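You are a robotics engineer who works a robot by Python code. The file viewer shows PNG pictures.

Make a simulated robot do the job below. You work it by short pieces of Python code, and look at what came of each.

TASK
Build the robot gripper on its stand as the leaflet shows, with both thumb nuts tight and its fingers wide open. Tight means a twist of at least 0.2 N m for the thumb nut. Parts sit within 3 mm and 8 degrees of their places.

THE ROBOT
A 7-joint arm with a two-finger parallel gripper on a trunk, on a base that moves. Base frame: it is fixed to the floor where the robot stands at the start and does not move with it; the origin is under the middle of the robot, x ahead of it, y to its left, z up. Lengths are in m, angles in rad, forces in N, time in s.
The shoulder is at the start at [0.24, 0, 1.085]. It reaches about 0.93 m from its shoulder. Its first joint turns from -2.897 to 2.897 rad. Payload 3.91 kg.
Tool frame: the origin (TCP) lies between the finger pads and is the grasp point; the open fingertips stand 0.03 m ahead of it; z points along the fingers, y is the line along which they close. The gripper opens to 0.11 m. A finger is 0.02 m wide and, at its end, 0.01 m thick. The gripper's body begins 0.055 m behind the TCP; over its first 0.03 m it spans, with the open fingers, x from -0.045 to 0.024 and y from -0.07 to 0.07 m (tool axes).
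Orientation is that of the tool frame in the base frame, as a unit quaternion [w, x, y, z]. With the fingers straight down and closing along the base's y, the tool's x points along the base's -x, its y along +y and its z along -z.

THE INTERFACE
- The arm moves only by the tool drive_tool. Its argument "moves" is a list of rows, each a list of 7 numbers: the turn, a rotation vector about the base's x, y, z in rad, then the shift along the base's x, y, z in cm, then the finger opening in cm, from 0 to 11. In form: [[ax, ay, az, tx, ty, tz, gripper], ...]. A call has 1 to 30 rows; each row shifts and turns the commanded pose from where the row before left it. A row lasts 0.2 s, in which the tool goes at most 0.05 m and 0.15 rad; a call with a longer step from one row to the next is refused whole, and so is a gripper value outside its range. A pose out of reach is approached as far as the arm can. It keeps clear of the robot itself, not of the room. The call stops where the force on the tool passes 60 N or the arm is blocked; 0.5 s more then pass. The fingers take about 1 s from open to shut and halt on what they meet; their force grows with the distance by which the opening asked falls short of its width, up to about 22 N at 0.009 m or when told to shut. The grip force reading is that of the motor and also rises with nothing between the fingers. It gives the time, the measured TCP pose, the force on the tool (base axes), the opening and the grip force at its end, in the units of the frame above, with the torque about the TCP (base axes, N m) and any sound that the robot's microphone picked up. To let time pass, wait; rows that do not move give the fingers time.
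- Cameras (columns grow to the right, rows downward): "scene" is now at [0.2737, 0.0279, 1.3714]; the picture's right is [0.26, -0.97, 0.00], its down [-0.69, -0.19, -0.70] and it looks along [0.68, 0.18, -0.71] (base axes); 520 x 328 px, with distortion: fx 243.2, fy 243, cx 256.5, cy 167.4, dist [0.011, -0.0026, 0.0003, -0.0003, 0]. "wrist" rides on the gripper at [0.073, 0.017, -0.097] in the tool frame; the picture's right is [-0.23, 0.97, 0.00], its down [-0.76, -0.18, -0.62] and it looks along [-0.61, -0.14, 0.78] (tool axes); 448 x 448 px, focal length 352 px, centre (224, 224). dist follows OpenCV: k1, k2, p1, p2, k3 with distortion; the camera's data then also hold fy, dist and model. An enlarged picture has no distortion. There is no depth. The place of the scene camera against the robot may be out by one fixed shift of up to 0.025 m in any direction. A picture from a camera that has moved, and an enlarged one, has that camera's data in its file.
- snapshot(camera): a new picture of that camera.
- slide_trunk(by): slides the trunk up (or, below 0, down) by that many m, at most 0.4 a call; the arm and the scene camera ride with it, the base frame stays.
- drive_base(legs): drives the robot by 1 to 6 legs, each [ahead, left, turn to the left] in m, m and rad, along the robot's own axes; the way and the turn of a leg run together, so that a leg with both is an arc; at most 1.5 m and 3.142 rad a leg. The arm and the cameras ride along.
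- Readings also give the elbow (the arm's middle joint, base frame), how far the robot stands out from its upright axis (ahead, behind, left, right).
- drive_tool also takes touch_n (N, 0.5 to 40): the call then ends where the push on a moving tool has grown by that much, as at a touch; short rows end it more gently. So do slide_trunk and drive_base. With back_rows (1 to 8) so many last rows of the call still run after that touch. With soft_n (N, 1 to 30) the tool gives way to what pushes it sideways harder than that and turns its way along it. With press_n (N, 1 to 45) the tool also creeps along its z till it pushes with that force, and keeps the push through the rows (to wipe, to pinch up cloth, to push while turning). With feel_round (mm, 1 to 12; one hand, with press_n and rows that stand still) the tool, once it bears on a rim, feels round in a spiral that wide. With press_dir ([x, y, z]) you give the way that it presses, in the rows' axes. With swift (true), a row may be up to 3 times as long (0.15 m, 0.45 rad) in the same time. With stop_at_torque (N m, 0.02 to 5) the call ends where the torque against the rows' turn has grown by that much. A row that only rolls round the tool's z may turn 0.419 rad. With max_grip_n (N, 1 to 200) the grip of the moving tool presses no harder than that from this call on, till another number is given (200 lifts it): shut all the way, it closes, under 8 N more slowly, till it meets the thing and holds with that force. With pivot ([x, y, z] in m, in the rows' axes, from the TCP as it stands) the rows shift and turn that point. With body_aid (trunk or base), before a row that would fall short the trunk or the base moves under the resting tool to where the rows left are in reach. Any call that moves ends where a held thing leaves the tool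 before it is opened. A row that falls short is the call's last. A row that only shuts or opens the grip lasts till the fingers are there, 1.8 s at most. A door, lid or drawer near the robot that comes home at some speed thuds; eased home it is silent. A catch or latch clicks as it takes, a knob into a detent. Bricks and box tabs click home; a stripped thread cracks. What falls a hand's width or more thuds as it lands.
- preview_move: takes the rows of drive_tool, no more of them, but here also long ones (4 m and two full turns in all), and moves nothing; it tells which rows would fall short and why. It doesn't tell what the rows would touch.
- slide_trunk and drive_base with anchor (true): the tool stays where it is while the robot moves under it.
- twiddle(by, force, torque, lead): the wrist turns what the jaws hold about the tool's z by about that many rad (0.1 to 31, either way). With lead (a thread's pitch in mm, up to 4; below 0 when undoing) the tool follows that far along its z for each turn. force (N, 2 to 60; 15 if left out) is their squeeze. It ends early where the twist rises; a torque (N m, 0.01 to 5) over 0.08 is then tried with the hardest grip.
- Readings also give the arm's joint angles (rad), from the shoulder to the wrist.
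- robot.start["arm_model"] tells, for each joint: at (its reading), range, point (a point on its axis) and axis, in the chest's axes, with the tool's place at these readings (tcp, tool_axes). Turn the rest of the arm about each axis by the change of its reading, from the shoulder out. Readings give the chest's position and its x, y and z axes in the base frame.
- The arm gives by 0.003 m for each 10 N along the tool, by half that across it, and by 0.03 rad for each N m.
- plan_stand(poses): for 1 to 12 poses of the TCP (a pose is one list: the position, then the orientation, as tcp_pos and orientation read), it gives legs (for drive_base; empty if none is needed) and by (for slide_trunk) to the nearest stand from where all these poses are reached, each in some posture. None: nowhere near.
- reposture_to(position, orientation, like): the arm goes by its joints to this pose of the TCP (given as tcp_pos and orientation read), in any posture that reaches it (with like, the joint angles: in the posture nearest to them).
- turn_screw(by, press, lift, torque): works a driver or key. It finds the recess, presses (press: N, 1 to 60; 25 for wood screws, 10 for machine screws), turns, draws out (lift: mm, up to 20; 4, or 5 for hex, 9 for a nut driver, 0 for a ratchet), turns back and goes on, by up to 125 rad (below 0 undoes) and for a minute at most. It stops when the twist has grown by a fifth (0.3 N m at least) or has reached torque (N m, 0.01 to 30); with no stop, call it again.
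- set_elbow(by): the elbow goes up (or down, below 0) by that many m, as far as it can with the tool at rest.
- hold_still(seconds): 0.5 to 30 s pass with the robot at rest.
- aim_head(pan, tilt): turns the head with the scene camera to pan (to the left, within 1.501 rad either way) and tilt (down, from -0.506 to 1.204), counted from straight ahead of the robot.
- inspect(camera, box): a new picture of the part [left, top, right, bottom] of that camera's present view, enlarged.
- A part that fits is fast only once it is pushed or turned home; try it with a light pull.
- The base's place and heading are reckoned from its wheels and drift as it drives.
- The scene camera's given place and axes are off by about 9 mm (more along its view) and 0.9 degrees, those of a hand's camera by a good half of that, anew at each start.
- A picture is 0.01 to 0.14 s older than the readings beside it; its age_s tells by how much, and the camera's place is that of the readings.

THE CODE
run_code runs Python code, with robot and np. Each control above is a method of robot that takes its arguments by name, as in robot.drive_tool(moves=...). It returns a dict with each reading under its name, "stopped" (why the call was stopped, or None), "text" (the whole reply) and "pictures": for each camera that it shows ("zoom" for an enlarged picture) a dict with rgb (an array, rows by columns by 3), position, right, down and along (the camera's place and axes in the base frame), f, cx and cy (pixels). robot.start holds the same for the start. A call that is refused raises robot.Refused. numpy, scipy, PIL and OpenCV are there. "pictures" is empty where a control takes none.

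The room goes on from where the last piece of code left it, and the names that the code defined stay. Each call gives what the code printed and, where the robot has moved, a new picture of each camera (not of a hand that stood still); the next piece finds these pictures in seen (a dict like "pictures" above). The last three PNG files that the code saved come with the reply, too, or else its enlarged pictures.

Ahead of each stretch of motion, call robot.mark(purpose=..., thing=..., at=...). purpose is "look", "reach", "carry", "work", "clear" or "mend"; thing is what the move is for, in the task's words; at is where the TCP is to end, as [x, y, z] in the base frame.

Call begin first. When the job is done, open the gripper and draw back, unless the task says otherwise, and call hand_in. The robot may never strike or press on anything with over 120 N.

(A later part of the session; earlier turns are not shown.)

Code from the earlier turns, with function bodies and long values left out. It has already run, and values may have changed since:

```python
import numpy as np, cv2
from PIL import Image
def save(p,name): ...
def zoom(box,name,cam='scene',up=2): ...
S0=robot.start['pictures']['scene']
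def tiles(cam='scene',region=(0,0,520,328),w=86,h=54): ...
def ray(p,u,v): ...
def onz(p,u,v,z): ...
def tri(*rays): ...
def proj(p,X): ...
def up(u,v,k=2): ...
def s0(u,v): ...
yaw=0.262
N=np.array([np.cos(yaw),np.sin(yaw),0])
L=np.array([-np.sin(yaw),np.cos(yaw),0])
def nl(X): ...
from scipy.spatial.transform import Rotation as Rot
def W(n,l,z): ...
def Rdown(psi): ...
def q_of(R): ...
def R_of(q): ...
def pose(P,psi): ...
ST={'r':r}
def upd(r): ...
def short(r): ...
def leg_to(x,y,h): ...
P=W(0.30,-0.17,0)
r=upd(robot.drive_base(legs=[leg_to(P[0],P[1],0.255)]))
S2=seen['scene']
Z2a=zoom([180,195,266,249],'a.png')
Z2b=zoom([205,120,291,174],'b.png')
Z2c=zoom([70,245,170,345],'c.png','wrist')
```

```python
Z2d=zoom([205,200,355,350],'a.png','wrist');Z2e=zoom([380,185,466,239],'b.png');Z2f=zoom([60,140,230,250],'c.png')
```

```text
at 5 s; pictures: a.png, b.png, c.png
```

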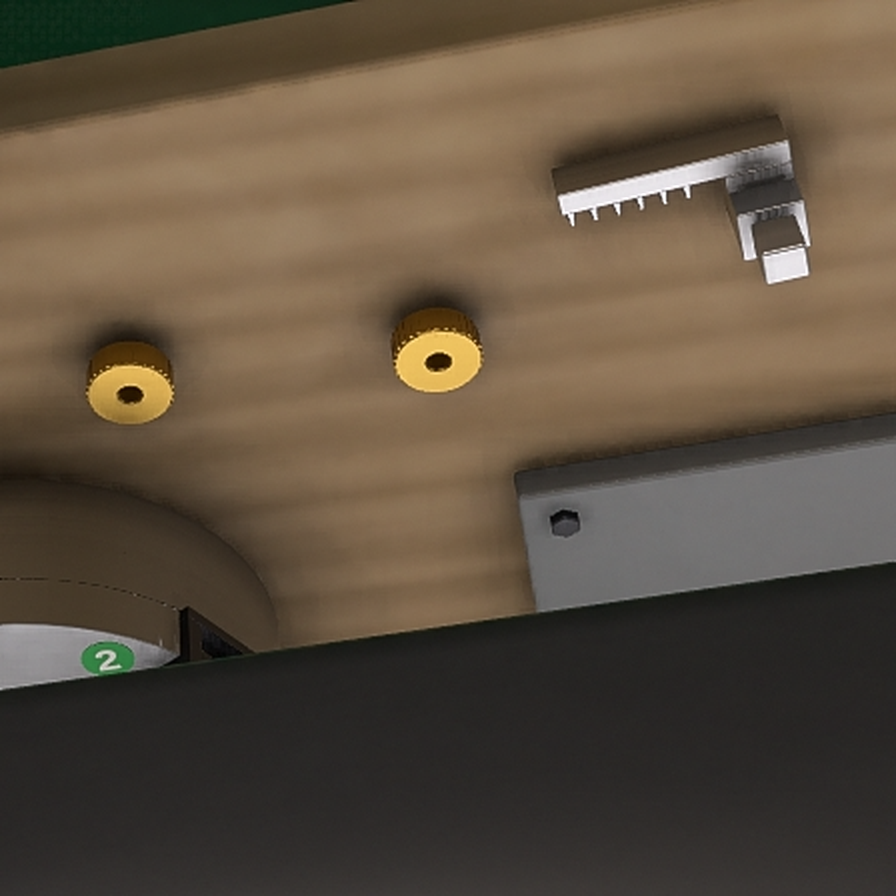

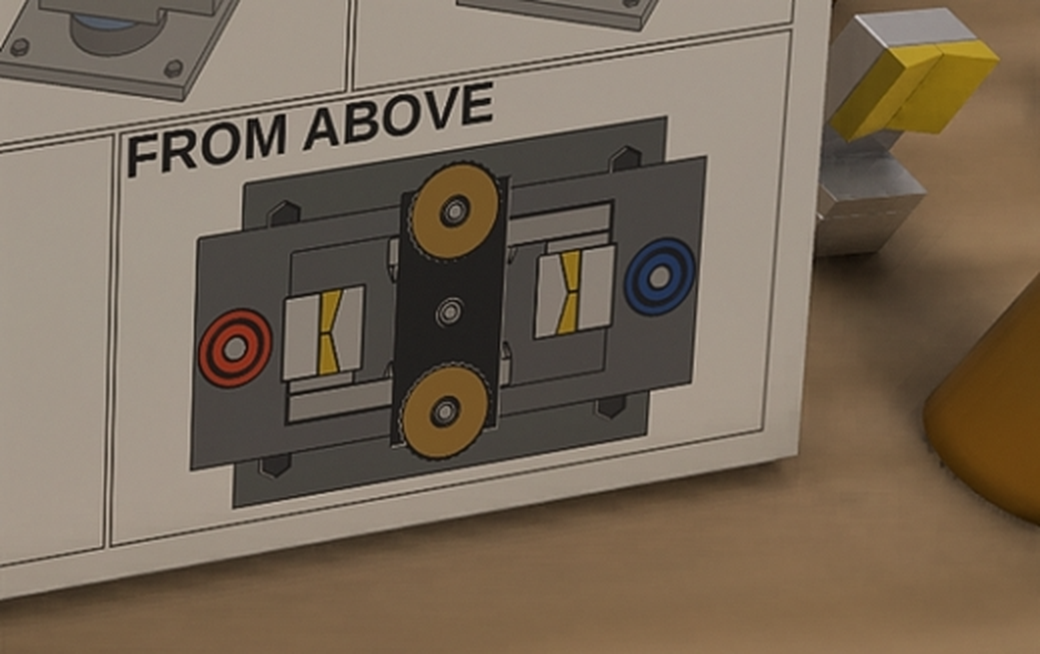

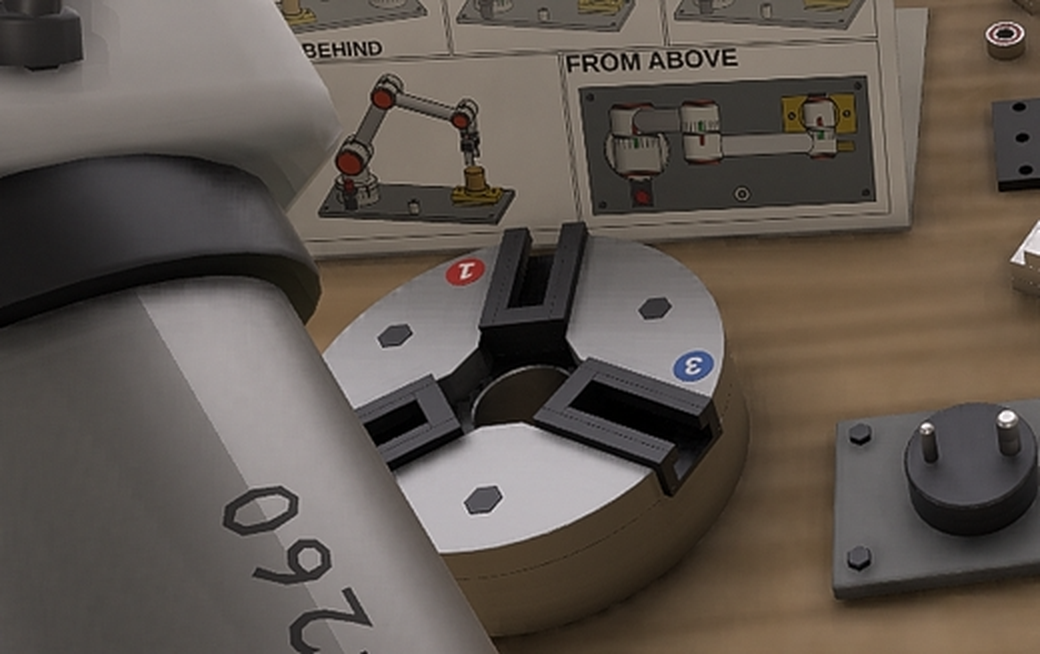

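```python
def s0b(u,v): return (310+(u-520)/13.0-0.5,87+(v-327)/13.0-0.5)
for a,b,c in [((617,95),(572,184),(314,753)),((495,93),(408,204),(454,734)),((360,143),(275,214),(675,657)),((374,279),(272,467),(570,484)),((731,283),(753,405),(164,548))]:
    X,e=tri(ray(S0,*s0(*a)),ray(Z2a,*up(*b)));X2,e2=tri(ray(Z2c,*up(*c)),ray(Z2a,*up(*b)))
    print(nl(X),np.round(e,4),nl(X2),np.round(e2,4))
for a,b in [((752,201),(795,171)),((744,242),(786,231)),((327,408),(302,522)),((599,395),(599,521)),((748,397),(774,505))]:
    X,e=tri(ray(S0,*s0b(*a)),ray(Z2b,*up(*b)));print(nl(X),np.round(e,4))
for a,b in [((346,39),(274,114)),((338,147),(286,250)),((470,146),(446,222)),((487,39),(455,99)),((286,14),(204,70))]:
    X,e=tri(ray(S0,*a),ray(S2,*b));print(nl(X),np.round(e,4))
```

```text
[ 0.9616 -0.1774  0.9182] [0.0013 0.0013] [ 0.979  -0.1763  0.8957] [0.0016 0.0016]
[ 0.9606 -0.1452  0.9194] [0.0012 0.0012] [ 0.9778 -0.1427  0.8971] [0.0016 0.0016]
[ 0.9929 -0.1138  0.8819] [0.0012 0.0012] [ 1.0084 -0.1105  0.8612] [0.002 0.002]
[ 0.9304 -0.1139  0.8817] [0.0013 0.0013] [ 0.9442 -0.1101  0.8613] [0.001 0.001]
[ 0.9317 -0.2087  0.8793] [0.0015 0.0015] [ 0.9468 -0.2085  0.8581] [0.0005 0.0005]
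[ 1.3225 -0.3581  0.8803] [0.0016 0.0016]
[ 1.2907 -0.3488  0.8809] [0.0015 0.0015]
[ 1.1795 -0.197   0.8807] [0.0013 0.0013]
[ 1.1355 -0.2694  0.9085] [0.0013 0.0013]
[ 1.1365 -0.3138  0.9072] [0.0013 0.0013]
[ 1.0142 -0.2937  1.1355] [0.0029 0.0029]
[ 0.8723 -0.3054  0.8557] [0.0023 0.0023]
[ 0.8994 -0.7573  0.8352] [0.0029 0.0029]
[ 1.0226 -0.7028  1.1322] [0.0032 0.0032]
[ 1.3035 -0.1506  1.129 ] [0.0023 0.0023]
at 5 s; pictures: none, as the robot has not moved
```

```python
AM=robot.start['arm_model']
Q0=np.array(AM['at']);RNG=np.array(AM['range']);PT=np.array(AM['point']);AX=np.array(AM['axis']);AX/=np.linalg.norm(AX,axis=1)[:,None]
T0=np.array(AM['tcp']);RT0=np.array(AM['tool_axes']).T
def fk(q,chest=None,h=0):
    R=np.eye(3);t=np.zeros(3);pts=[]
    for i in range(7):
        pts.append(R@PT[i]+t)
        Ri=Rot.from_rotvec(AX[i]*(q[i]-Q0[i])).as_matrix()
        t=R@(PT[i]-Ri@PT[i])+t;R=R@Ri
    pts.append(R@T0+t);pts=np.array(pts);Rt=R@RT0
    if chest is not None:
        Rz=Rot.from_rotvec([0,0,h]).as_matrix();pts=pts@Rz.T+chest;Rt=Rz@Rt
    return pts,Rt
from scipy.optimize import least_squares
def ik(P,R,chest,h,seed,elbow=None):
    def f(q):
        pts,Rt=fk(q,chest,h)
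        e=[*(pts[-1]-P)*10,*Rot.from_matrix(Rt@R.as_matrix().T).as_rotvec()]
        if elbow is not None: e+=list((pts[3]-elbow)*0.1)
        e+=list((q-seed)*0.002)
        return e
    s=least_squares(f,np.clip(seed,RNG[:,0]+.02,RNG[:,1]-.02),bounds=(RNG[:,0]+.01,RNG[:,1]-.01))
    pts,Rt=fk(s.x,chest,h); return s.x,pts,np.linalg.norm(pts[-1]-P)
def segdist(a,b,c,d):
    s=np.linspace(0,1,40)[:,None];A=a+s*(b-a);B=c+s*(d-c)
    return np.min(np.linalg.norm(A[:,None]-B[None],axis=2))
LT=(W(1.02,-0.295,1.135),W(1.02,-0.73,1.135));LL=(W(1.02,-0.295,1.135),W(0.875,-0.305,0.85));LR=(W(1.02,-0.73,1.135),W(0.885,-0.745,0.85))
def clear(pts): return [round(min(segdist(pts[i],pts[j],*e) for e in (LT,LL,LR)),3) for i,j in ((1,3),(3,5),(5,7))]
r=ST['r'];pts,Rt=fk(r['joint angles'],np.array(r['chest position']),r['robot x, y, heading'][2]);print(pts[-1],r['tcp_pos'],pts[3],r['elbow'])
ch=W(0.50+0.139,-0.10,1.165)
for nm,P,psi in [('flange',W(1.34,-0.365,0.885),-1.5),('flange up',W(1.33,-0.35,1.0),-1.5),('stand',W(0.98,-0.16,0.92),0.2),('stand up',W(0.98,-0.16,1.0),0.2)]:
  for el,sd in [(W(0.9,-0.6,1.5),[0.8,2,-0.9,1.9,-0.8,1.9,0]),(W(0.9,0.3,1.5),[-0.8,2,0.9,1.9,0.8,1.9,0]),(W(0.9,0.3,1.5),[-0.8,2,-2.2,1.9,0.8,1.9,0]),(W(0.9,0.3,1.5),[-0.8,2,2.2,1.9,0.8,-1.9,0])]:
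    q,pts,e=ik(P,Rdown(yaw+psi),ch,yaw,np.array(sd),el);print(nm,np.round(q,2),round(e,4),nl(pts[3]),clear(pts))
```

```text
[0.47   0.2995 1.2056] [0.4702, 0.3009, 1.2072] [0.7865 0.2002 1.2655] [0.7844, 0.1989, 1.2641]
flange [ 0.8   1.81 -2.3   1.03 -0.94  1.12 -1.64] 0.0 [ 1.0063 -0.3356  1.2271] [np.float64(0.093), np.float64(0.08), np.float64(0.323)]
flange [ 0.    1.77  2.2   1.03  1.04  1.16 -2.5 ] 0.0001 [ 1.0959 -0.1293  1.2162] [np.float64(0.186), np.float64(0.18), np.float64(0.323)]
flange [ 0.69  1.89 -2.56  1.03 -0.66  1.03 -1.75] 0.0 [ 1.0212 -0.309   1.2515] [np.float64(0.111), np.float64(0.105), np.float64(0.323)]
flange [-0.    1.77  2.19  1.03 -2.09 -1.17  0.64] 0.0001 [ 1.0962 -0.1282  1.2147] [np.float64(0.186), np.float64(0.181), np.float64(0.323)]
flange up [ 0.88  1.96 -2.12  1.15 -0.97  1.29 -1.58] 0.0 [ 0.9775 -0.3434  1.2863] [np.float64(0.154), np.float64(0.138), np.float64(0.31)]
flange up [-0.08  1.96  2.12  1.15  0.97  1.29 -2.51] 0.0001 [ 1.0798 -0.1013  1.2863] [np.float64(0.23), np.float64(0.22), np.float64(0.31)]
flange up [ 0.71  2.13 -2.56  1.15 -0.55  1.13 -1.76] 0.0 [ 0.9958 -0.293   1.3312] [np.float64(0.184), np.float64(0.175), np.float64(0.31)]
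flange up [-0.09  1.96  2.1   1.15 -2.16 -1.29  0.63] 0.0001 [ 1.0803 -0.1003  1.2847] [np.float64(0.23), np.float64(0.22), np.float64(0.31)]
stand [ 1.35  2.15 -1.97  2.56 -1.41  0.91 -2.34] 0.0046 [ 0.8391 -0.3931  1.3519] [np.float64(0.263), np.float64(0.103), np.float64(0.13)]
stand [-0.86  2.15  1.96  2.56  1.41  0.91  1.45] 0.0046 [0.9647 0.1142 1.3494] [np.float64(0.33), np.float64(0.13), np.float64(0.13)]
stand [ 1.35  2.15 -1.97  2.56 -1.41  0.91 -2.34] 0.0047 [ 0.8393 -0.393   1.3519] [np.float64(0.263), np.float64(0.103), np.float64(0.13)]
stand [-0.87  2.14  1.96  2.56 -1.73 -0.92 -1.69] 0.0046 [0.9648 0.115  1.3484] [np.float64(0.33), np.float64(0.13), np.float64(0.13)]
stand up [ 1.56  2.15 -1.59  2.56 -1.14  1.13 -2.48] 0.0048 [ 0.7781 -0.4003  1.3628] [np.float64(0.295), np.float64(0.141), np.float64(0.133)]
stand up [-1.07  2.15  1.59  2.56  1.14  1.13  1.59] 0.0048 [0.9141 0.1472 1.3627] [np.float64(0.33), np.float64(0.148), np.float64(0.133)]
stand up [ 1.56  2.15 -1.59  2.56 -1.14  1.13 -2.48] 0.0048 [ 0.7781 -0.4003  1.3628] [np.float64(0.295), np.float64(0.141), np.float64(0.133)]
stand up [-1.63 -1.14  1.86  2.56  1.69 -2.    0.84] 0.0061 [ 0.7913 -0.4292  1.0246] [np.float64(0.187), np.float64(0.088), np.float64(0.116)]
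at 5 s; pictures: none, as the robot has not moved
```

```python
robot.mark(purpose='reach',thing='blue flange',at=[float(v) for v in W(1.34,-0.367,0.88)])
r=upd(robot.slide_trunk(by=0.075)); short(r)
ch=np.array(r['chest position']);h=r['robot x, y, heading'][2]
P=W(1.02,-0.17,1.24);R=Rdown(yaw-1.5)
q,pts,e=ik(P,R,ch,h,np.array([-0.7,2.1,1.3,1.5,1.2,1.8,-2.4]),W(0.8,0.2,1.5));print(np.round(q,2),e,nl(pts[3]),clear(pts))
q_like=q
```

```text
t 6.8 stop: None | tcp [0.4711 0.3    1.2817] nl [0.5327 0.1677 1.2817] q [0.0, -0.128, 0.992, 0.0] F [0.6, 0.0, -0.6] M [-0.04, -0.01, 0.01] grip 0.1099 0.2
   joints [-0.456, 2.04, -0.935, 1.922, -0.867, 1.92, -0.48] elbow [ 0.8108 -0.0109  1.3417] base [0.3386, -0.0841, 0.255] trunk [-0.675, 0.007]
[-0.96  2.15  1.35  1.59  0.97  1.74 -2.4 ] 6.239084502876305e-06 [0.7445 0.0498 1.3635] [np.float64(0.451), np.float64(0.334), np.float64(0.163)]
at 7 s; pictures: scene, wrist
```

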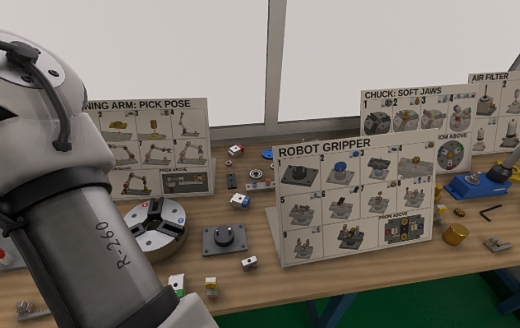

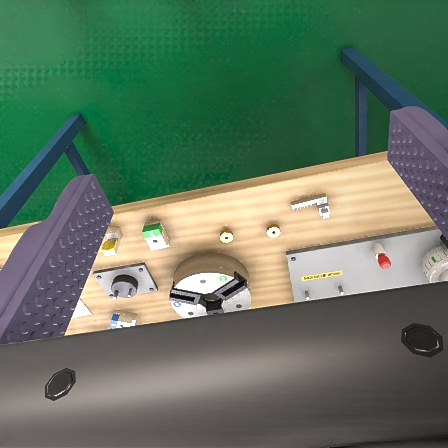

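```python
def Z(cam,box):
    z=robot.inspect(camera=cam,box=[int(round(b)) for b in box])['pictures']['zoom']; z=dict(z); z['r']={k:v for k,v in ST['r'].items() if k not in('pictures','text')}; z['cam']=cam; return z
Z3w=Z('wrist',[85,235,175,325]);Z3s=Z('scene',[180,215,266,269]);Z3n=Z('wrist',[210,170,340,300])
# leaflet tiles for later reading
LEAF=[Z('scene',[x,y,x+86,y+54]) for y in (150,185,220) for x in (270,320,365)]
try:
    r=upd(robot.reposture_to(position=[float(v) for v in P],orientation=[float(v) for v in q_of(R)],like=[float(v) for v in q_like])); short(r)
except robot.Refused as e: print('refused',e)
```

```text
refused it found no way there; nothing moved
at 7 s; pictures: scene, wrist, 064_zoom.png, 065_zoom.png, 066_zoom.png
```

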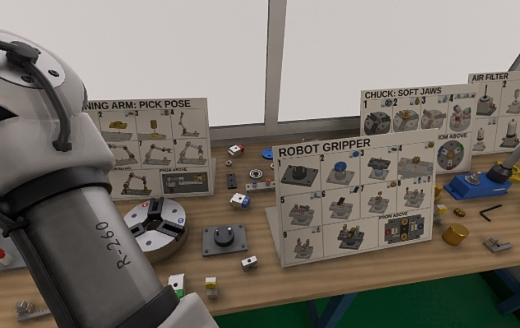

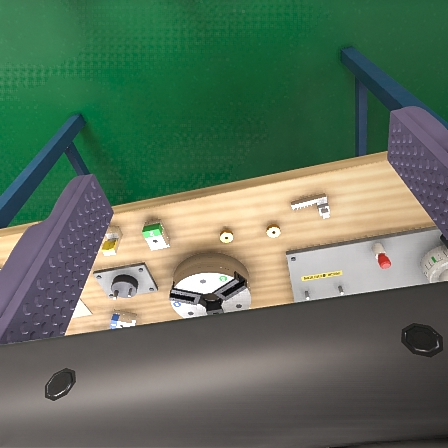

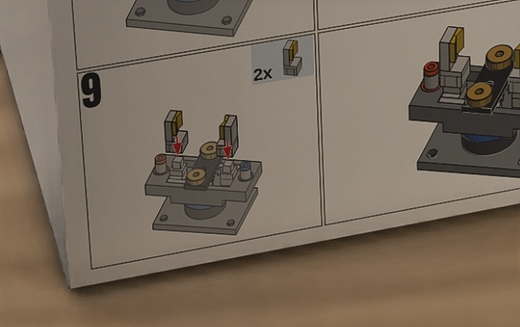

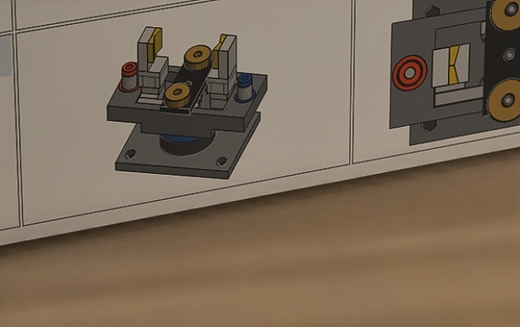

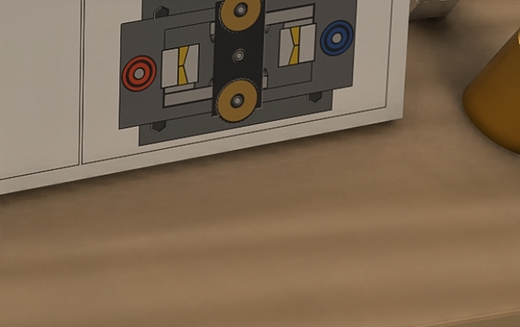

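```python
qs=np.array(ST['r']['joint angles'])
def pathcheck(qa,qb):
    Ps=[fk(qa+(qb-qa)*s,ch,h)[0] for s in np.linspace(0,1,15)]
    T=np.array([p[-1] for p in Ps]);a,b=T[0],T[-1];u=(b-a)/np.linalg.norm(b-a)
    t=np.clip((T-a)@u,0,np.linalg.norm(b-a));dev=np.linalg.norm(T-a-t[:,None]*u,axis=1).max()
    return round(dev,3),round(min(a[2],b[2])-T[:,2].min(),3),round(min(p[3][2] for p in Ps),3)
res=[]
for n in (0.9,1.0,1.1,1.2):
 for l in (-0.17,0.1):
  for z in (1.12,1.2,1.3):
   for ez in (1.0,1.2,1.5):
    P=W(n,l,z)
    q,pts,e=ik(P,R,ch,h,np.array([-0.7,1.5,1.0,1.2,1.2,1.8,-2.4]),W(0.7,0.3,ez))
    if e<0.002 and q[2]>0.1: res.append((pathcheck(qs,q),(n,l,z),np.round(q,2),np.round(nl(pts[3]),2)))
res.sort(key=lambda x:x[0][0])
for x in res[:14]: print(x)
```

```text
((np.float64(0.277), np.float64(0.0), np.float64(1.167)), (0.9, -0.17, 1.12), array([-1.04,  1.54,  1.06,  2.19,  1.28,  2.  , -2.86]), array([0.76, 0.12, 1.17]))
((np.float64(0.277), np.float64(0.0), np.float64(1.241)), (0.9, -0.17, 1.2), array([-1.04,  1.75,  0.97,  2.06,  1.1 ,  2.  , -2.82]), array([0.75, 0.12, 1.24]))
((np.float64(0.284), np.float64(0.0), np.float64(1.254)), (0.9, -0.17, 1.2), array([-1.07,  1.78,  0.99,  2.06,  1.08,  1.96, -2.8 ]), array([0.74, 0.12, 1.25]))
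((np.float64(0.289), np.float64(0.0), np.float64(1.336)), (0.9, -0.17, 1.3), array([-1.09,  2.02,  0.92,  1.83,  0.91,  2.  , -2.69]), array([0.72, 0.09, 1.34]))
((np.float64(0.289), np.float64(0.0), np.float64(1.336)), (0.9, -0.17, 1.3), array([-1.09,  2.03,  0.92,  1.83,  0.91,  2.  , -2.69]), array([0.72, 0.09, 1.34]))
((np.float64(0.308), np.float64(0.0), np.float64(1.225)), (0.9, -0.17, 1.12), array([-1.12,  1.71,  1.15,  2.19,  1.2 ,  1.82, -2.79]), array([0.73, 0.13, 1.22]))
((np.float64(0.316), np.float64(0.0), np.float64(1.34)), (0.9, -0.17, 1.3), array([-1.19,  2.15,  0.99,  1.83,  0.82,  1.88, -2.58]), array([0.68, 0.09, 1.37]))
((np.float64(0.318), np.float64(0.0), np.float64(1.172)), (1.0, -0.17, 1.12), array([-0.89,  1.56,  1.13,  1.87,  1.44,  2.  , -2.65]), array([0.8 , 0.09, 1.17]))
((np.float64(0.32), np.float64(0.0), np.float64(1.246)), (1.0, -0.17, 1.2), array([-0.89,  1.77,  1.09,  1.74,  1.27,  2.  , -2.62]), array([0.79, 0.08, 1.25]))
((np.float64(0.331), np.float64(0.0), np.float64(1.264)), (1.0, -0.17, 1.2), array([-0.92,  1.82,  1.13,  1.74,  1.22,  1.94, -2.6 ]), array([0.78, 0.08, 1.26]))
((np.float64(0.334), np.float64(0.0), np.float64(1.34)), (1.0, -0.17, 1.3), array([-0.9 ,  2.05,  1.12,  1.51,  1.06,  2.  , -2.49]), array([0.77, 0.05, 1.34]))
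((np.float64(0.334), np.float64(0.0), np.float64(1.34)), (1.0, -0.17, 1.3), array([-0.9 ,  2.06,  1.12,  1.51,  1.06,  2.  , -2.49]), array([0.77, 0.05, 1.34]))
((np.float64(0.353), np.float64(0.0), np.float64(1.234)), (1.0, -0.17, 1.12), array([-0.97,  1.75,  1.27,  1.87,  1.3 ,  1.8 , -2.61]), array([0.77, 0.1 , 1.23]))
((np.float64(0.354), np.float64(0.0), np.float64(1.34)), (0.9, -0.17, 1.2), array([-1.28,  2.15,  1.16,  2.06,  0.87,  1.61, -2.56]), array([0.66, 0.1 , 1.37]))
at 7 s; pictures: none, as the robot has not moved
```

```python
from scipy.optimize import minimize
Pf=W(1.10,-0.20,1.20)
qf,pts,e=ik(Pf,R,ch,h,np.array([-0.7,2.1,1.3,1.5,1.2,1.8,-2.4]),W(0.8,0.2,1.5));print(np.round(qf,2),e,nl(pts[3]),pathcheck(qs,qf))
def pc(qa,qb):
    Ps=[fk(qa+(qb-qa)*s,ch,h)[0] for s in np.linspace(0,1,7)]
    T=np.array([p[-1] for p in Ps]);a,b=T[0],T[-1];u=(b-a)/np.linalg.norm(b-a)
    t=np.clip((T-a)@u,0,np.linalg.norm(b-a));dev=np.linalg.norm(T-a-t[:,None]*u,axis=1).max()
    return dev,T[:,2].min(),min(p[3][2] for p in Ps),np.linalg.norm(np.diff(T,axis=0),axis=1).sum()
def cost(qm):
    a=pc(qs,qm);b=pc(qm,qf)
    c=a[3]+b[3]+0.15*(np.linalg.norm(qm-qs)+np.linalg.norm(qf-qm))
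    for x in (a,b): c+=30*max(0,x[0]-0.12)+30*max(0,1.195-x[1])+30*max(0,1.08-x[2])
    return c
s=minimize(cost,np.array([-0.5,1.5,0,1.4,0,1.8,-1.5]),method='Powell',bounds=list(zip(RNG[:,0]+.1,RNG[:,1]-.1)),options=dict(maxfev=2500))
qm=s.x;print(np.round(qm,2),pc(qs,qm),pc(qm,qf))
for qa,qb in((qs,qm),(qm,qf)):
  for t in np.linspace(0,1,5):
    pts,Rt=fk(qa+(qb-qa)*t,ch,h);print(nl(pts[3]),nl(pts[5]),nl(pts[7]),clear(pts))
```

```text
[-0.7   2.15  1.62  1.34  0.99  1.65 -2.3 ] 1.9343198516161403e-05 [ 0.7988 -0.0057  1.3556] (np.float64(0.435), np.float64(0.0), np.float64(1.34))
[-1.2   1.25  0.05  2.    0.07  1.91 -1.28] (np.float64(0.11290635251662437), np.float64(1.279771205034913), np.float64(1.0800020497509812), np.float64(0.34740148393779696)) (np.float64(0.11635141215139866), np.float64(1.1999977036305387), np.float64(1.0800020497509812), np.float64(0.6110803032981874))
[ 0.813  -0.0108  1.3404] [0.5331 0.1672 1.4848] [0.533  0.1667 1.2798] [np.float64(0.4), np.float64(0.407), np.float64(0.682)]
[0.8046 0.0477 1.282 ] [0.5392 0.1277 1.5145] [0.4759 0.0946 1.3223] [np.float64(0.417), np.float64(0.431), np.float64(0.692)]
[0.7766 0.0995 1.2179] [0.5805 0.1078 1.5218] [0.4861 0.023  1.3608] [np.float64(0.432), np.float64(0.47), np.float64(0.66)]
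[0.7322 0.1375 1.1498] [0.6372 0.1154 1.4982] [ 0.5464 -0.0209  1.3749] [np.float64(0.442), np.float64(0.509), np.float64(0.597)]
[0.6767 0.1558 1.08  ] [0.6892 0.1453 1.4414] [ 0.6271 -0.0286  1.3522] [np.float64(0.448), np.float64(0.536), np.float64(0.522)]
[0.6767 0.1558 1.08  ] [0.6892 0.1453 1.4414] [ 0.6271 -0.0286  1.3522] [np.float64(0.448), np.float64(0.536), np.float64(0.522)]
[0.7321 0.1377 1.1575] [0.8507 0.0383 1.4845] [ 0.7726 -0.1217  1.3828] [np.float64(0.443), np.float64(0.483), np.float64(0.391)]
[0.7735 0.0993 1.2301] [ 0.9711 -0.0845  1.4709] [ 0.9015 -0.2209  1.3346] [np.float64(0.435), np.float64(0.389), np.float64(0.244)]
[0.7964 0.0489 1.2961] [ 1.0509 -0.1712  1.429 ] [ 1.0092 -0.2565  1.2473] [np.float64(0.424), np.float64(0.316), np.float64(0.119)]
[ 0.7988 -0.0057  1.3556] [ 1.1    -0.1999  1.405 ] [ 1.1 -0.2  1.2] [np.float64(0.415), np.float64(0.293), np.float64(0.14)]
at 7 s; pictures: none, as the robot has not moved
```

```python
Pf=W(1.12,-0.15,1.22)
qf,pts,e=ik(Pf,R,ch,h,np.array([-0.7,2.1,1.3,1.5,1.2,1.8,-2.4]),W(0.8,0.2,1.5));print(np.round(qf,2),e,nl(pts[3]))
HEAD=W(0.54,-0.17,1.43)
def pc(qa,qb):
    Ps=[fk(qa+(qb-qa)*s,ch,h)[0] for s in np.linspace(0,1,7)]
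    T=np.array([p[-1] for p in Ps]);a,b=T[0],T[-1];u=(b-a)/np.linalg.norm(b-a)
    t=np.clip((T-a)@u,0,np.linalg.norm(b-a));dev=np.linalg.norm(T-a-t[:,None]*u,axis=1).max()
    return dev,T[:,2].min(),min(p[3][2] for p in Ps),np.linalg.norm(np.diff(T,axis=0),axis=1).sum(),np.linalg.norm(T-HEAD,axis=1).min()
def cost(qm):
    a=pc(qs,qm);b=pc(qm,qf)
    c=a[3]+b[3]+0.15*(np.linalg.norm(qm-qs)+np.linalg.norm(qf-qm))
    for x in (a,b): c+=30*max(0,x[0]-0.14)+30*max(0,1.21-x[1])+30*max(0,1.07-x[2])+30*max(0,0.34-x[4])
    return c
s=minimize(cost,np.array([-0.8,1.3,0,1.4,0,1.8,-1.5]),method='Powell',bounds=list(zip(RNG[:,0]+.1,RNG[:,1]-.1)),options=dict(maxfev=2500))
qm=s.x;print(np.round(qm,2),np.round(pc(qs,qm),3),np.round(pc(qm,qf),3))
for qa,qb in((qs,qm),(qm,qf)):
  for t in np.linspace(0,1,5):
    pts,Rt=fk(qa+(qb-qa)*t,ch,h);print(nl(pts[3]),nl(pts[5]),nl(pts[7]),np.array(clear(pts)))
```

```text
[-0.71  2.15  1.65  1.2   1.    1.71 -2.15] 2.0385626329488388e-05 [ 0.7972 -0.0025  1.3549]
[-1.24  1.32  0.14  1.68 -0.35  1.77 -1.58] [0.114 1.28  1.105 0.339 0.23 ] [0.14  1.22  1.105 0.715 0.253]
[ 0.813  -0.0108  1.3404] [0.5331 0.1672 1.4848] [0.533  0.1667 1.2798] [0.4   0.407 0.682]
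[0.8006 0.0486 1.2886] [0.5519 0.1357 1.5364] [0.472  0.1262 1.3479] [0.421 0.436 0.722]
[0.7702 0.1017 1.2313] [0.6112 0.1313 1.5549] [0.4729 0.0797 1.4127] [0.437 0.478 0.714]
[0.724  0.1423 1.1696] [0.6844 0.1644 1.5285] [0.5272 0.0569 1.4528] [0.447 0.522 0.68 ]
[0.6668 0.1645 1.105 ] [0.7435 0.2272 1.453 ] [0.6092 0.0723 1.4502] [0.452 0.554 0.635]
[0.6668 0.1645 1.105 ] [0.7435 0.2272 1.453 ] [0.6092 0.0723 1.4502] [0.452 0.554 0.635]
[0.7228 0.1427 1.1755] [0.9056 0.109  1.4858] [ 0.7975 -0.0639  1.4649] [0.447 0.507 0.46 ]
[0.7655 0.1028 1.241 ] [ 1.0175 -0.0154  1.4721] [ 0.9426 -0.1849  1.3843] [0.44  0.421 0.283]
[0.791  0.0521 1.3007] [ 1.0848 -0.1065  1.4399] [ 1.0462 -0.2177  1.2721] [0.428 0.354 0.16 ]
[ 0.7972 -0.0025  1.3549] [ 1.12   -0.1499  1.425 ] [ 1.12 -0.15  1.22] [0.417 0.328 0.196]
at 7 s; pictures: none, as the robot has not moved
```

```python
# fast FK
def rod(a,t):
    K=np.array([[0,-a[2],a[1]],[a[2],0,-a[0]],[-a[1],a[0],0]]);t=np.asarray(t)[:,None,None]
    return np.eye(3)+np.sin(t)*K+(1-np.cos(t))*(K@K)
def fkb(Q,chest,h):
    n=len(Q);Rr=np.tile(np.eye(3),(n,1,1));t=np.zeros((n,3));out=[]
    for i in range(7):
        out.append(Rr@PT[i]+t);Ri=rod(AX[i],Q[:,i]-Q0[i])
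        t=np.einsum('nij,nj->ni',Rr,PT[i]-Ri@PT[i])+t;Rr=Rr@Ri
    out.append(Rr@T0+t);Rz=Rot.from_rotvec([0,0,h]).as_matrix()
    return np.stack(out,1)@Rz.T+chest
def pcb(QA,QB):
    n=len(QB);QA=np.broadcast_to(QA,QB.shape);s=np.linspace(0,1,9)
    Pp=fkb((QA[:,None]+(QB-QA)[:,None]*s[None,:,None]).reshape(-1,7),ch,h).reshape(n,9,8,3)
    T=Pp[:,:,7];a,b=T[:,:1],T[:,-1:];ln=np.linalg.norm(b-a,axis=2,keepdims=True);u=(b-a)/ln
    t=np.clip(((T-a)*u).sum(2,keepdims=True),0,ln)
    return np.linalg.norm(T-a-t*u,axis=2).max(1),T[:,:,2].min(1),Pp[:,:,3,2].min(1),np.linalg.norm(np.diff(T,axis=1),axis=2).sum(1),np.linalg.norm(T-HEAD,axis=2).min(1),(T@N).max(1)
rng=np.random.default_rng(0)
qf2=qf.copy();qf2[4]-=np.pi;qf2[5]*=-1;qf2[6]+=np.pi
best={}
for nm,qq in (('same',qf),('flip',qf2)):
  for trial in range(3):
    mu=np.array([-0.5,1.5,0,1.0,-0.5,rng.uniform(-1,1),-0.5]);sg=np.array([.6,.4,.6,.6,1,1,.3])
    for it in range(25):
        Qm=np.clip(mu+sg*rng.standard_normal((400,7)),RNG[:,0]+.1,RNG[:,1]-.1)
        a=pcb(qs,Qm);b=pcb(np.tile(qq,(400,1)),Qm)
        c=a[3]+b[3]+0.15*(np.linalg.norm(Qm-qs,axis=1)+np.linalg.norm(qq-Qm,axis=1))
        for x in (a,b): c+=30*np.maximum(0,x[0]-0.16)+30*np.maximum(0,1.21-x[1])+30*np.maximum(0,1.06-x[2])+30*np.maximum(0,0.32-x[4])
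        el=Qm[np.argsort(c)[:40]];mu=el.mean(0);sg=el.std(0)*1.15+1e-3
    print(nm,c.min().round(2),np.round(mu,2),np.round(np.ravel(pcb(qs,mu[None])),2),np.round(np.ravel(pcb(qq,mu[None])),2),nl(fk(mu,ch,h)[0][7]));best[nm,trial]=mu
  print(np.round(np.ravel(pcb(qs,qq[None])),2))
```

```text
same 1.75 [-1.05  1.2   0.14  1.2  -0.36  1.91 -1.21] [0.13 1.28 1.06 0.4  0.32 0.75] [0.16 1.22 1.06 0.71 0.41 1.12] [0.752  0.2154 1.3826]
same 1.75 [-1.08  1.21  0.13  1.21 -0.36  1.9  -1.19] [0.13 1.28 1.06 0.38 0.32 0.73] [0.16 1.22 1.06 0.72 0.4  1.12] [0.7328 0.2214 1.3847]
same 1.77 [-1.14  1.21  0.22  1.28 -0.55  1.9  -1.19] [0.13 1.28 1.06 0.37 0.32 0.71] [0.16 1.22 1.06 0.74 0.39 1.12] [0.707  0.225  1.3891]
[0.45 1.22 1.34 1.29 0.1  1.12]
flip 4.13 [ 0.22  1.47 -0.22  0.79  0.35  1.21 -0.09] [0.2  1.28 1.16 0.93 0.35 1.14] [0.16 1.22 1.16 0.82 0.62 1.26] [ 1.1388 -0.2733  1.5489]
flip 4.21 [ 0.21  1.63 -0.27  0.58  0.28  1.31 -0.07] [0.21 1.28 1.21 0.93 0.36 1.14] [0.16 1.22 1.21 0.85 0.62 1.26] [ 1.1404 -0.2498  1.5857]
flip 4.2 [ 0.21  1.6  -0.23  0.61  0.24  1.3  -0.04] [0.21 1.28 1.2  0.94 0.35 1.14] [0.16 1.22 1.2  0.84 0.62 1.26] [ 1.1412 -0.256   1.576 ]
[0.69 1.22 1.34 1.94 0.37 1.16]
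at 7 s; pictures: none, as the robot has not moved
```

```python
qm=np.array([-1.0,1.22,0.14,1.2,-0.36,1.88,-1.21])
print(np.round(np.ravel(pcb(qs,qm[None])),2),np.round(np.ravel(pcb(qf,qm[None])),2))
for qa,qb in((qs,qm),(qm,qf)):
  for t in np.linspace(0,1,6):
    pts,Rt=fk(qa+(qb-qa)*t,ch,h);print(nl(pts[3]),nl(pts[5]),nl(pts[7]),np.array(clear(pts)))
print([nl(onz(S0,*uv,z)) for uv,z in (((110,112),0.87),((100,85),0.97))])
Image.fromarray(S0['rgb']).resize((1560,984),Image.LANCZOS).save('a.png')
```

```text
[0.13 1.28 1.07 0.41 0.32 0.77] [0.17 1.22 1.07 0.71 0.4  1.12]
[ 0.813  -0.0108  1.3404] [0.5331 0.1672 1.4848] [0.533  0.1667 1.2798] [0.4   0.407 0.682]
[0.8169 0.0256 1.2924] [0.5905 0.164  1.5383] [0.5127 0.1596 1.3488] [0.403 0.411 0.713]
[0.8108 0.0595 1.2401] [0.6775 0.1773 1.5551] [0.5344 0.1505 1.4108] [0.411 0.425 0.709]
[0.7951 0.088  1.1845] [0.7756 0.2115 1.524 ] [0.5944 0.1522 1.4485] [0.417 0.445 0.68 ]
[0.771  0.1087 1.1266] [0.8631 0.2617 1.4412] [0.6792 0.1711 1.4463] [0.422 0.462 0.647]
[0.74   0.1189 1.068 ] [0.9214 0.3148 1.312 ] [0.7696 0.2047 1.3948] [0.426 0.473 0.616]
[0.74   0.1189 1.068 ] [0.9214 0.3148 1.312 ] [0.7696 0.2047 1.3948] [0.426 0.473 0.616]
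[0.7706 0.1095 1.1316] [1.0054 0.1959 1.3928] [0.8827 0.0422 1.4505] [0.424 0.464 0.482]
[0.7924 0.0897 1.1931] [1.0612 0.072  1.4346] [ 0.9671 -0.1098  1.424 ] [0.42  0.425 0.347]
[0.8044 0.0625 1.2511] [ 1.0944 -0.0352  1.444 ] [ 1.0299 -0.2021  1.3441] [0.417 0.38  0.229]
[0.8061 0.031  1.3052] [ 1.1123 -0.111   1.4351] [ 1.0803 -0.2122  1.2597] [0.414 0.346 0.161]
[ 0.7972 -0.0025  1.3549] [ 1.12   -0.1499  1.425 ] [ 1.12 -0.15  1.22] [0.417 0.328 0.196]
[array([1.0523, 0.4992, 0.87  ]), array([1.0643, 0.4954, 0.97  ])]
at 7 s; pictures: a.png
```

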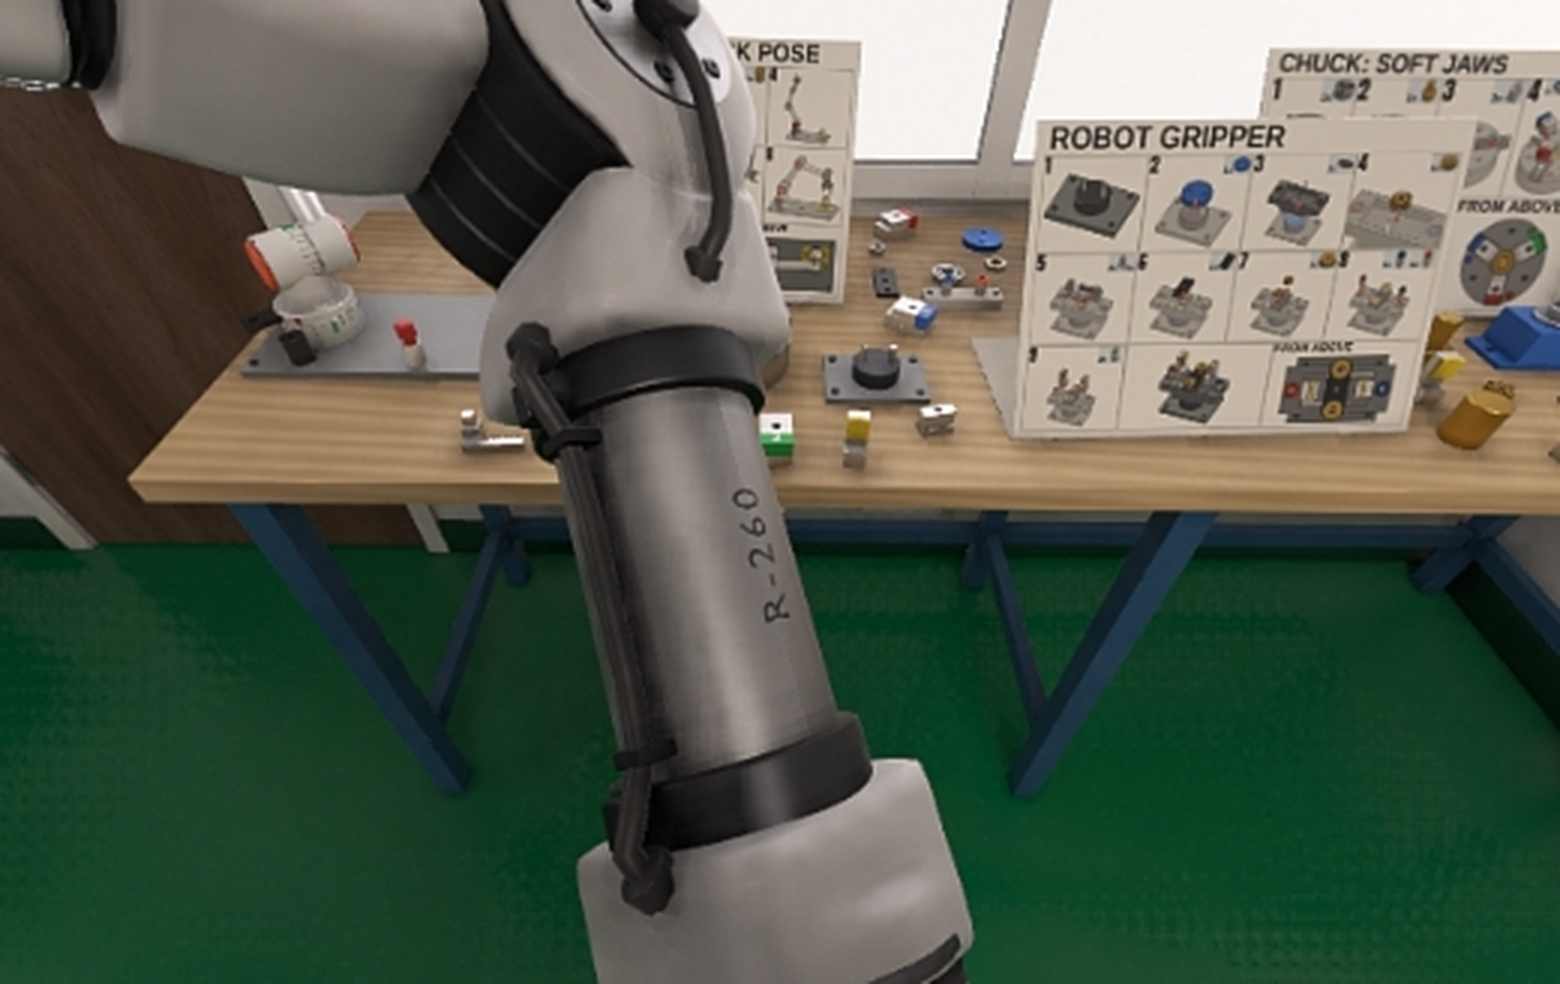

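```python
qm=np.array([-0.62,1.28,0.14,1.2,-0.36,1.88,-1.21])
print(np.round(np.ravel(pcb(qs,qm[None])),2),np.round(np.ravel(pcb(qf,qm[None])),2))
ok=True
for qa,qb in((qs,qm),(qm,qf)):
  for t in np.linspace(0,1,5):
    pts,Rt=fk(qa+(qb-qa)*t,ch,h);print(nl(pts[3]),nl(pts[5]),nl(pts[7]),np.array(clear(pts)))
pts,Rt=fk(qm,ch,h)
try:
    r=upd(robot.reposture_to(position=[float(v) for v in pts[7]],orientation=[float(v) for v in q_of(Rot.from_matrix(Rt))],like=[float(v) for v in qm])); short(r)
    r=upd(robot.reposture_to(position=[float(v) for v in Pf],orientation=[float(v) for v in q_of(R)],like=[float(v) for v in qf])); short(r)
except robot.Refused as e: print('refused',e)
```

```text
[0.12 1.28 1.09 0.48 0.32 0.88] [0.22 1.22 1.09 0.68 0.39 1.12]
[ 0.813  -0.0108  1.3404] [0.5331 0.1672 1.4848] [0.533  0.1667 1.2798] [0.4   0.407 0.682]
[0.8329 0.0069 1.2848] [0.6366 0.155  1.5501] [0.5427 0.1569 1.3679] [0.382 0.385 0.697]
[0.8444 0.0202 1.2234] [0.7817 0.145  1.5571] [0.6134 0.1365 1.4404] [0.369 0.372 0.652]
[0.8463 0.028  1.1575] [0.9372 0.1395 1.4893] [0.7354 0.1123 1.4657] [0.36  0.364 0.567]
[0.8377 0.0285 1.0891] [1.0666 0.1345 1.3485] [0.8809 0.0858 1.4206] [0.35  0.357 0.477]
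[0.8377 0.0285 1.0891] [1.0666 0.1345 1.3485] [0.8809 0.0858 1.4206] [0.35  0.357 0.477]
[0.8456 0.029  1.1635] [1.0876 0.0098 1.4316] [ 0.9294 -0.1157  1.4666] [0.362 0.351 0.387]
[0.8404 0.0229 1.2332] [ 1.0989 -0.0946  1.4573] [ 0.9879 -0.2561  1.397 ] [0.375 0.337 0.267]
[0.8239 0.0121 1.2971] [ 1.1103 -0.152   1.445 ] [ 1.0605 -0.268   1.2834] [0.393 0.327 0.156]
[ 0.7972 -0.0025  1.3549] [ 1.12   -0.1499  1.425 ] [ 1.12 -0.15  1.22] [0.417 0.328 0.196]
refused it found no way there; nothing moved
at 7 s; pictures: scene, wrist
```

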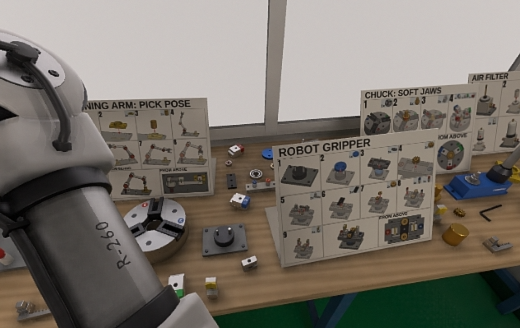

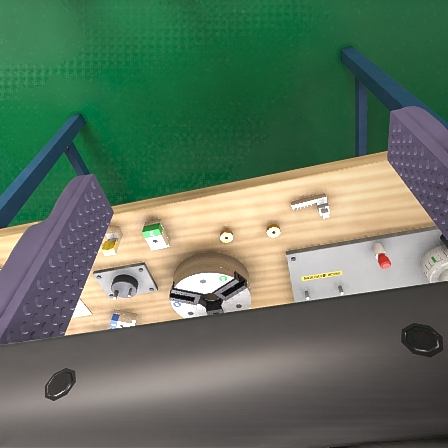

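```python
def cur():
    r=ST['r'];return np.array(r['tcp_pos']),R_of(r['orientation'])
def rows_to(P,R,g,P0=None,R0=None,step=0.045,astep=0.14,nmin=1):
    if P0 is None: P0,R0=cur()
    d=np.array(P)-P0;rv=(R*R0.inv()).as_rotvec()
    n=int(max(nmin,np.ceil(np.linalg.norm(d)/step),np.ceil(np.linalg.norm(rv)/astep)))
    return [[*map(float,rv/n),*map(float,d/n*100),float(g)] for _ in range(n)]
r=robot.preview_move(moves=rows_to(Pf,R,8));print(r['text']);print(r.keys())
r=robot.preview_move(moves=rows_to(pts[7],Rot.from_matrix(Rt),8,astep=0.15));print(r['text'])
```

```text
every row is in reach
dict_keys(['stopped', 'text', 'every row is in reach', 'pictures'])
every row is in reach
at 7 s; pictures: scene, wrist
```

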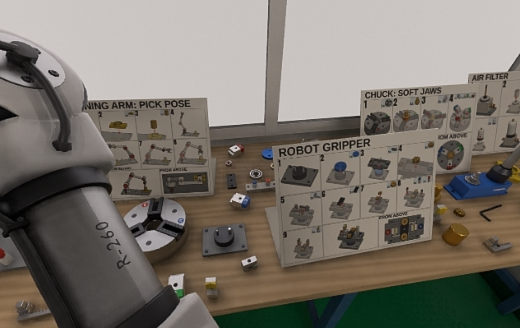

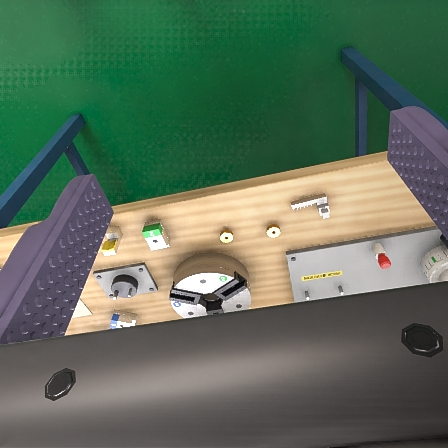

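```python
def go(P,R,g,**kw):
    opts={k:kw.pop(k) for k in ('step','astep','nmin') if k in kw}
    r=upd(robot.drive_tool(moves=rows_to(P,R,g,**opts),**kw));short(r);return r
Pf=W(1.16,-0.17,1.21)
r=go(Pf,R,8)
```

```text
t 10.5 stop: None | tcp [1.1628 0.1348 1.2101] nl [ 1.158  -0.171   1.2101] q [-0.002, 0.578, 0.816, -0.003] F [0.7, 0.1, -0.6] M [-0.01, 0.03, 0.0] grip 0.08 0.1
   joints [0.527, 1.932, -1.408, 0.993, -1.342, 1.902, -1.117] elbow [ 0.8502 -0.314   1.2937] base [0.3386, -0.0841, 0.255] trunk [-0.675, 0.007]
   >> joints allow a turn about the tool's z of: [4.189, -1.92]
at 10 s; pictures: scene, wrist
```

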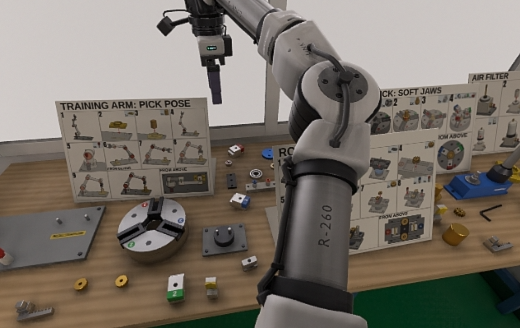

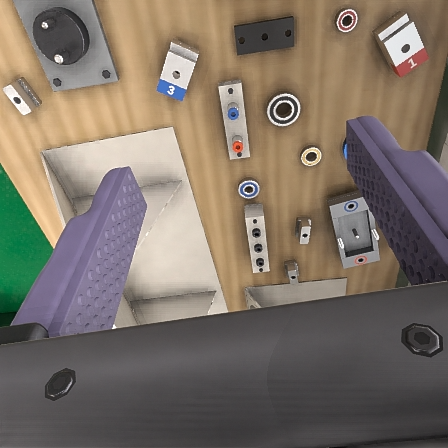

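```python
def show(z,name,k=2):
    im=Image.fromarray(z['rgb']); im.resize((im.width*k,im.height*k),Image.LANCZOS).save(name)
S4=seen['scene'];W4=seen['wrist']
Z4h=Z('wrist',[310,180,400,270]);Z4s=Z('wrist',[10,0,120,110]);Z4g=Z('scene',[120,0,300,113])
Z4st=Z('scene',[180,215,266,269]);Z4f=Z('wrist',[200,0,360,160]);Z4n=Z('scene',[10,262,140,328])
show(Z4h,'a.png');show(Z4s,'b.png');show(Z4g,'c.png')
```

```text
at 10 s; pictures: a.png, b.png, c.png
```

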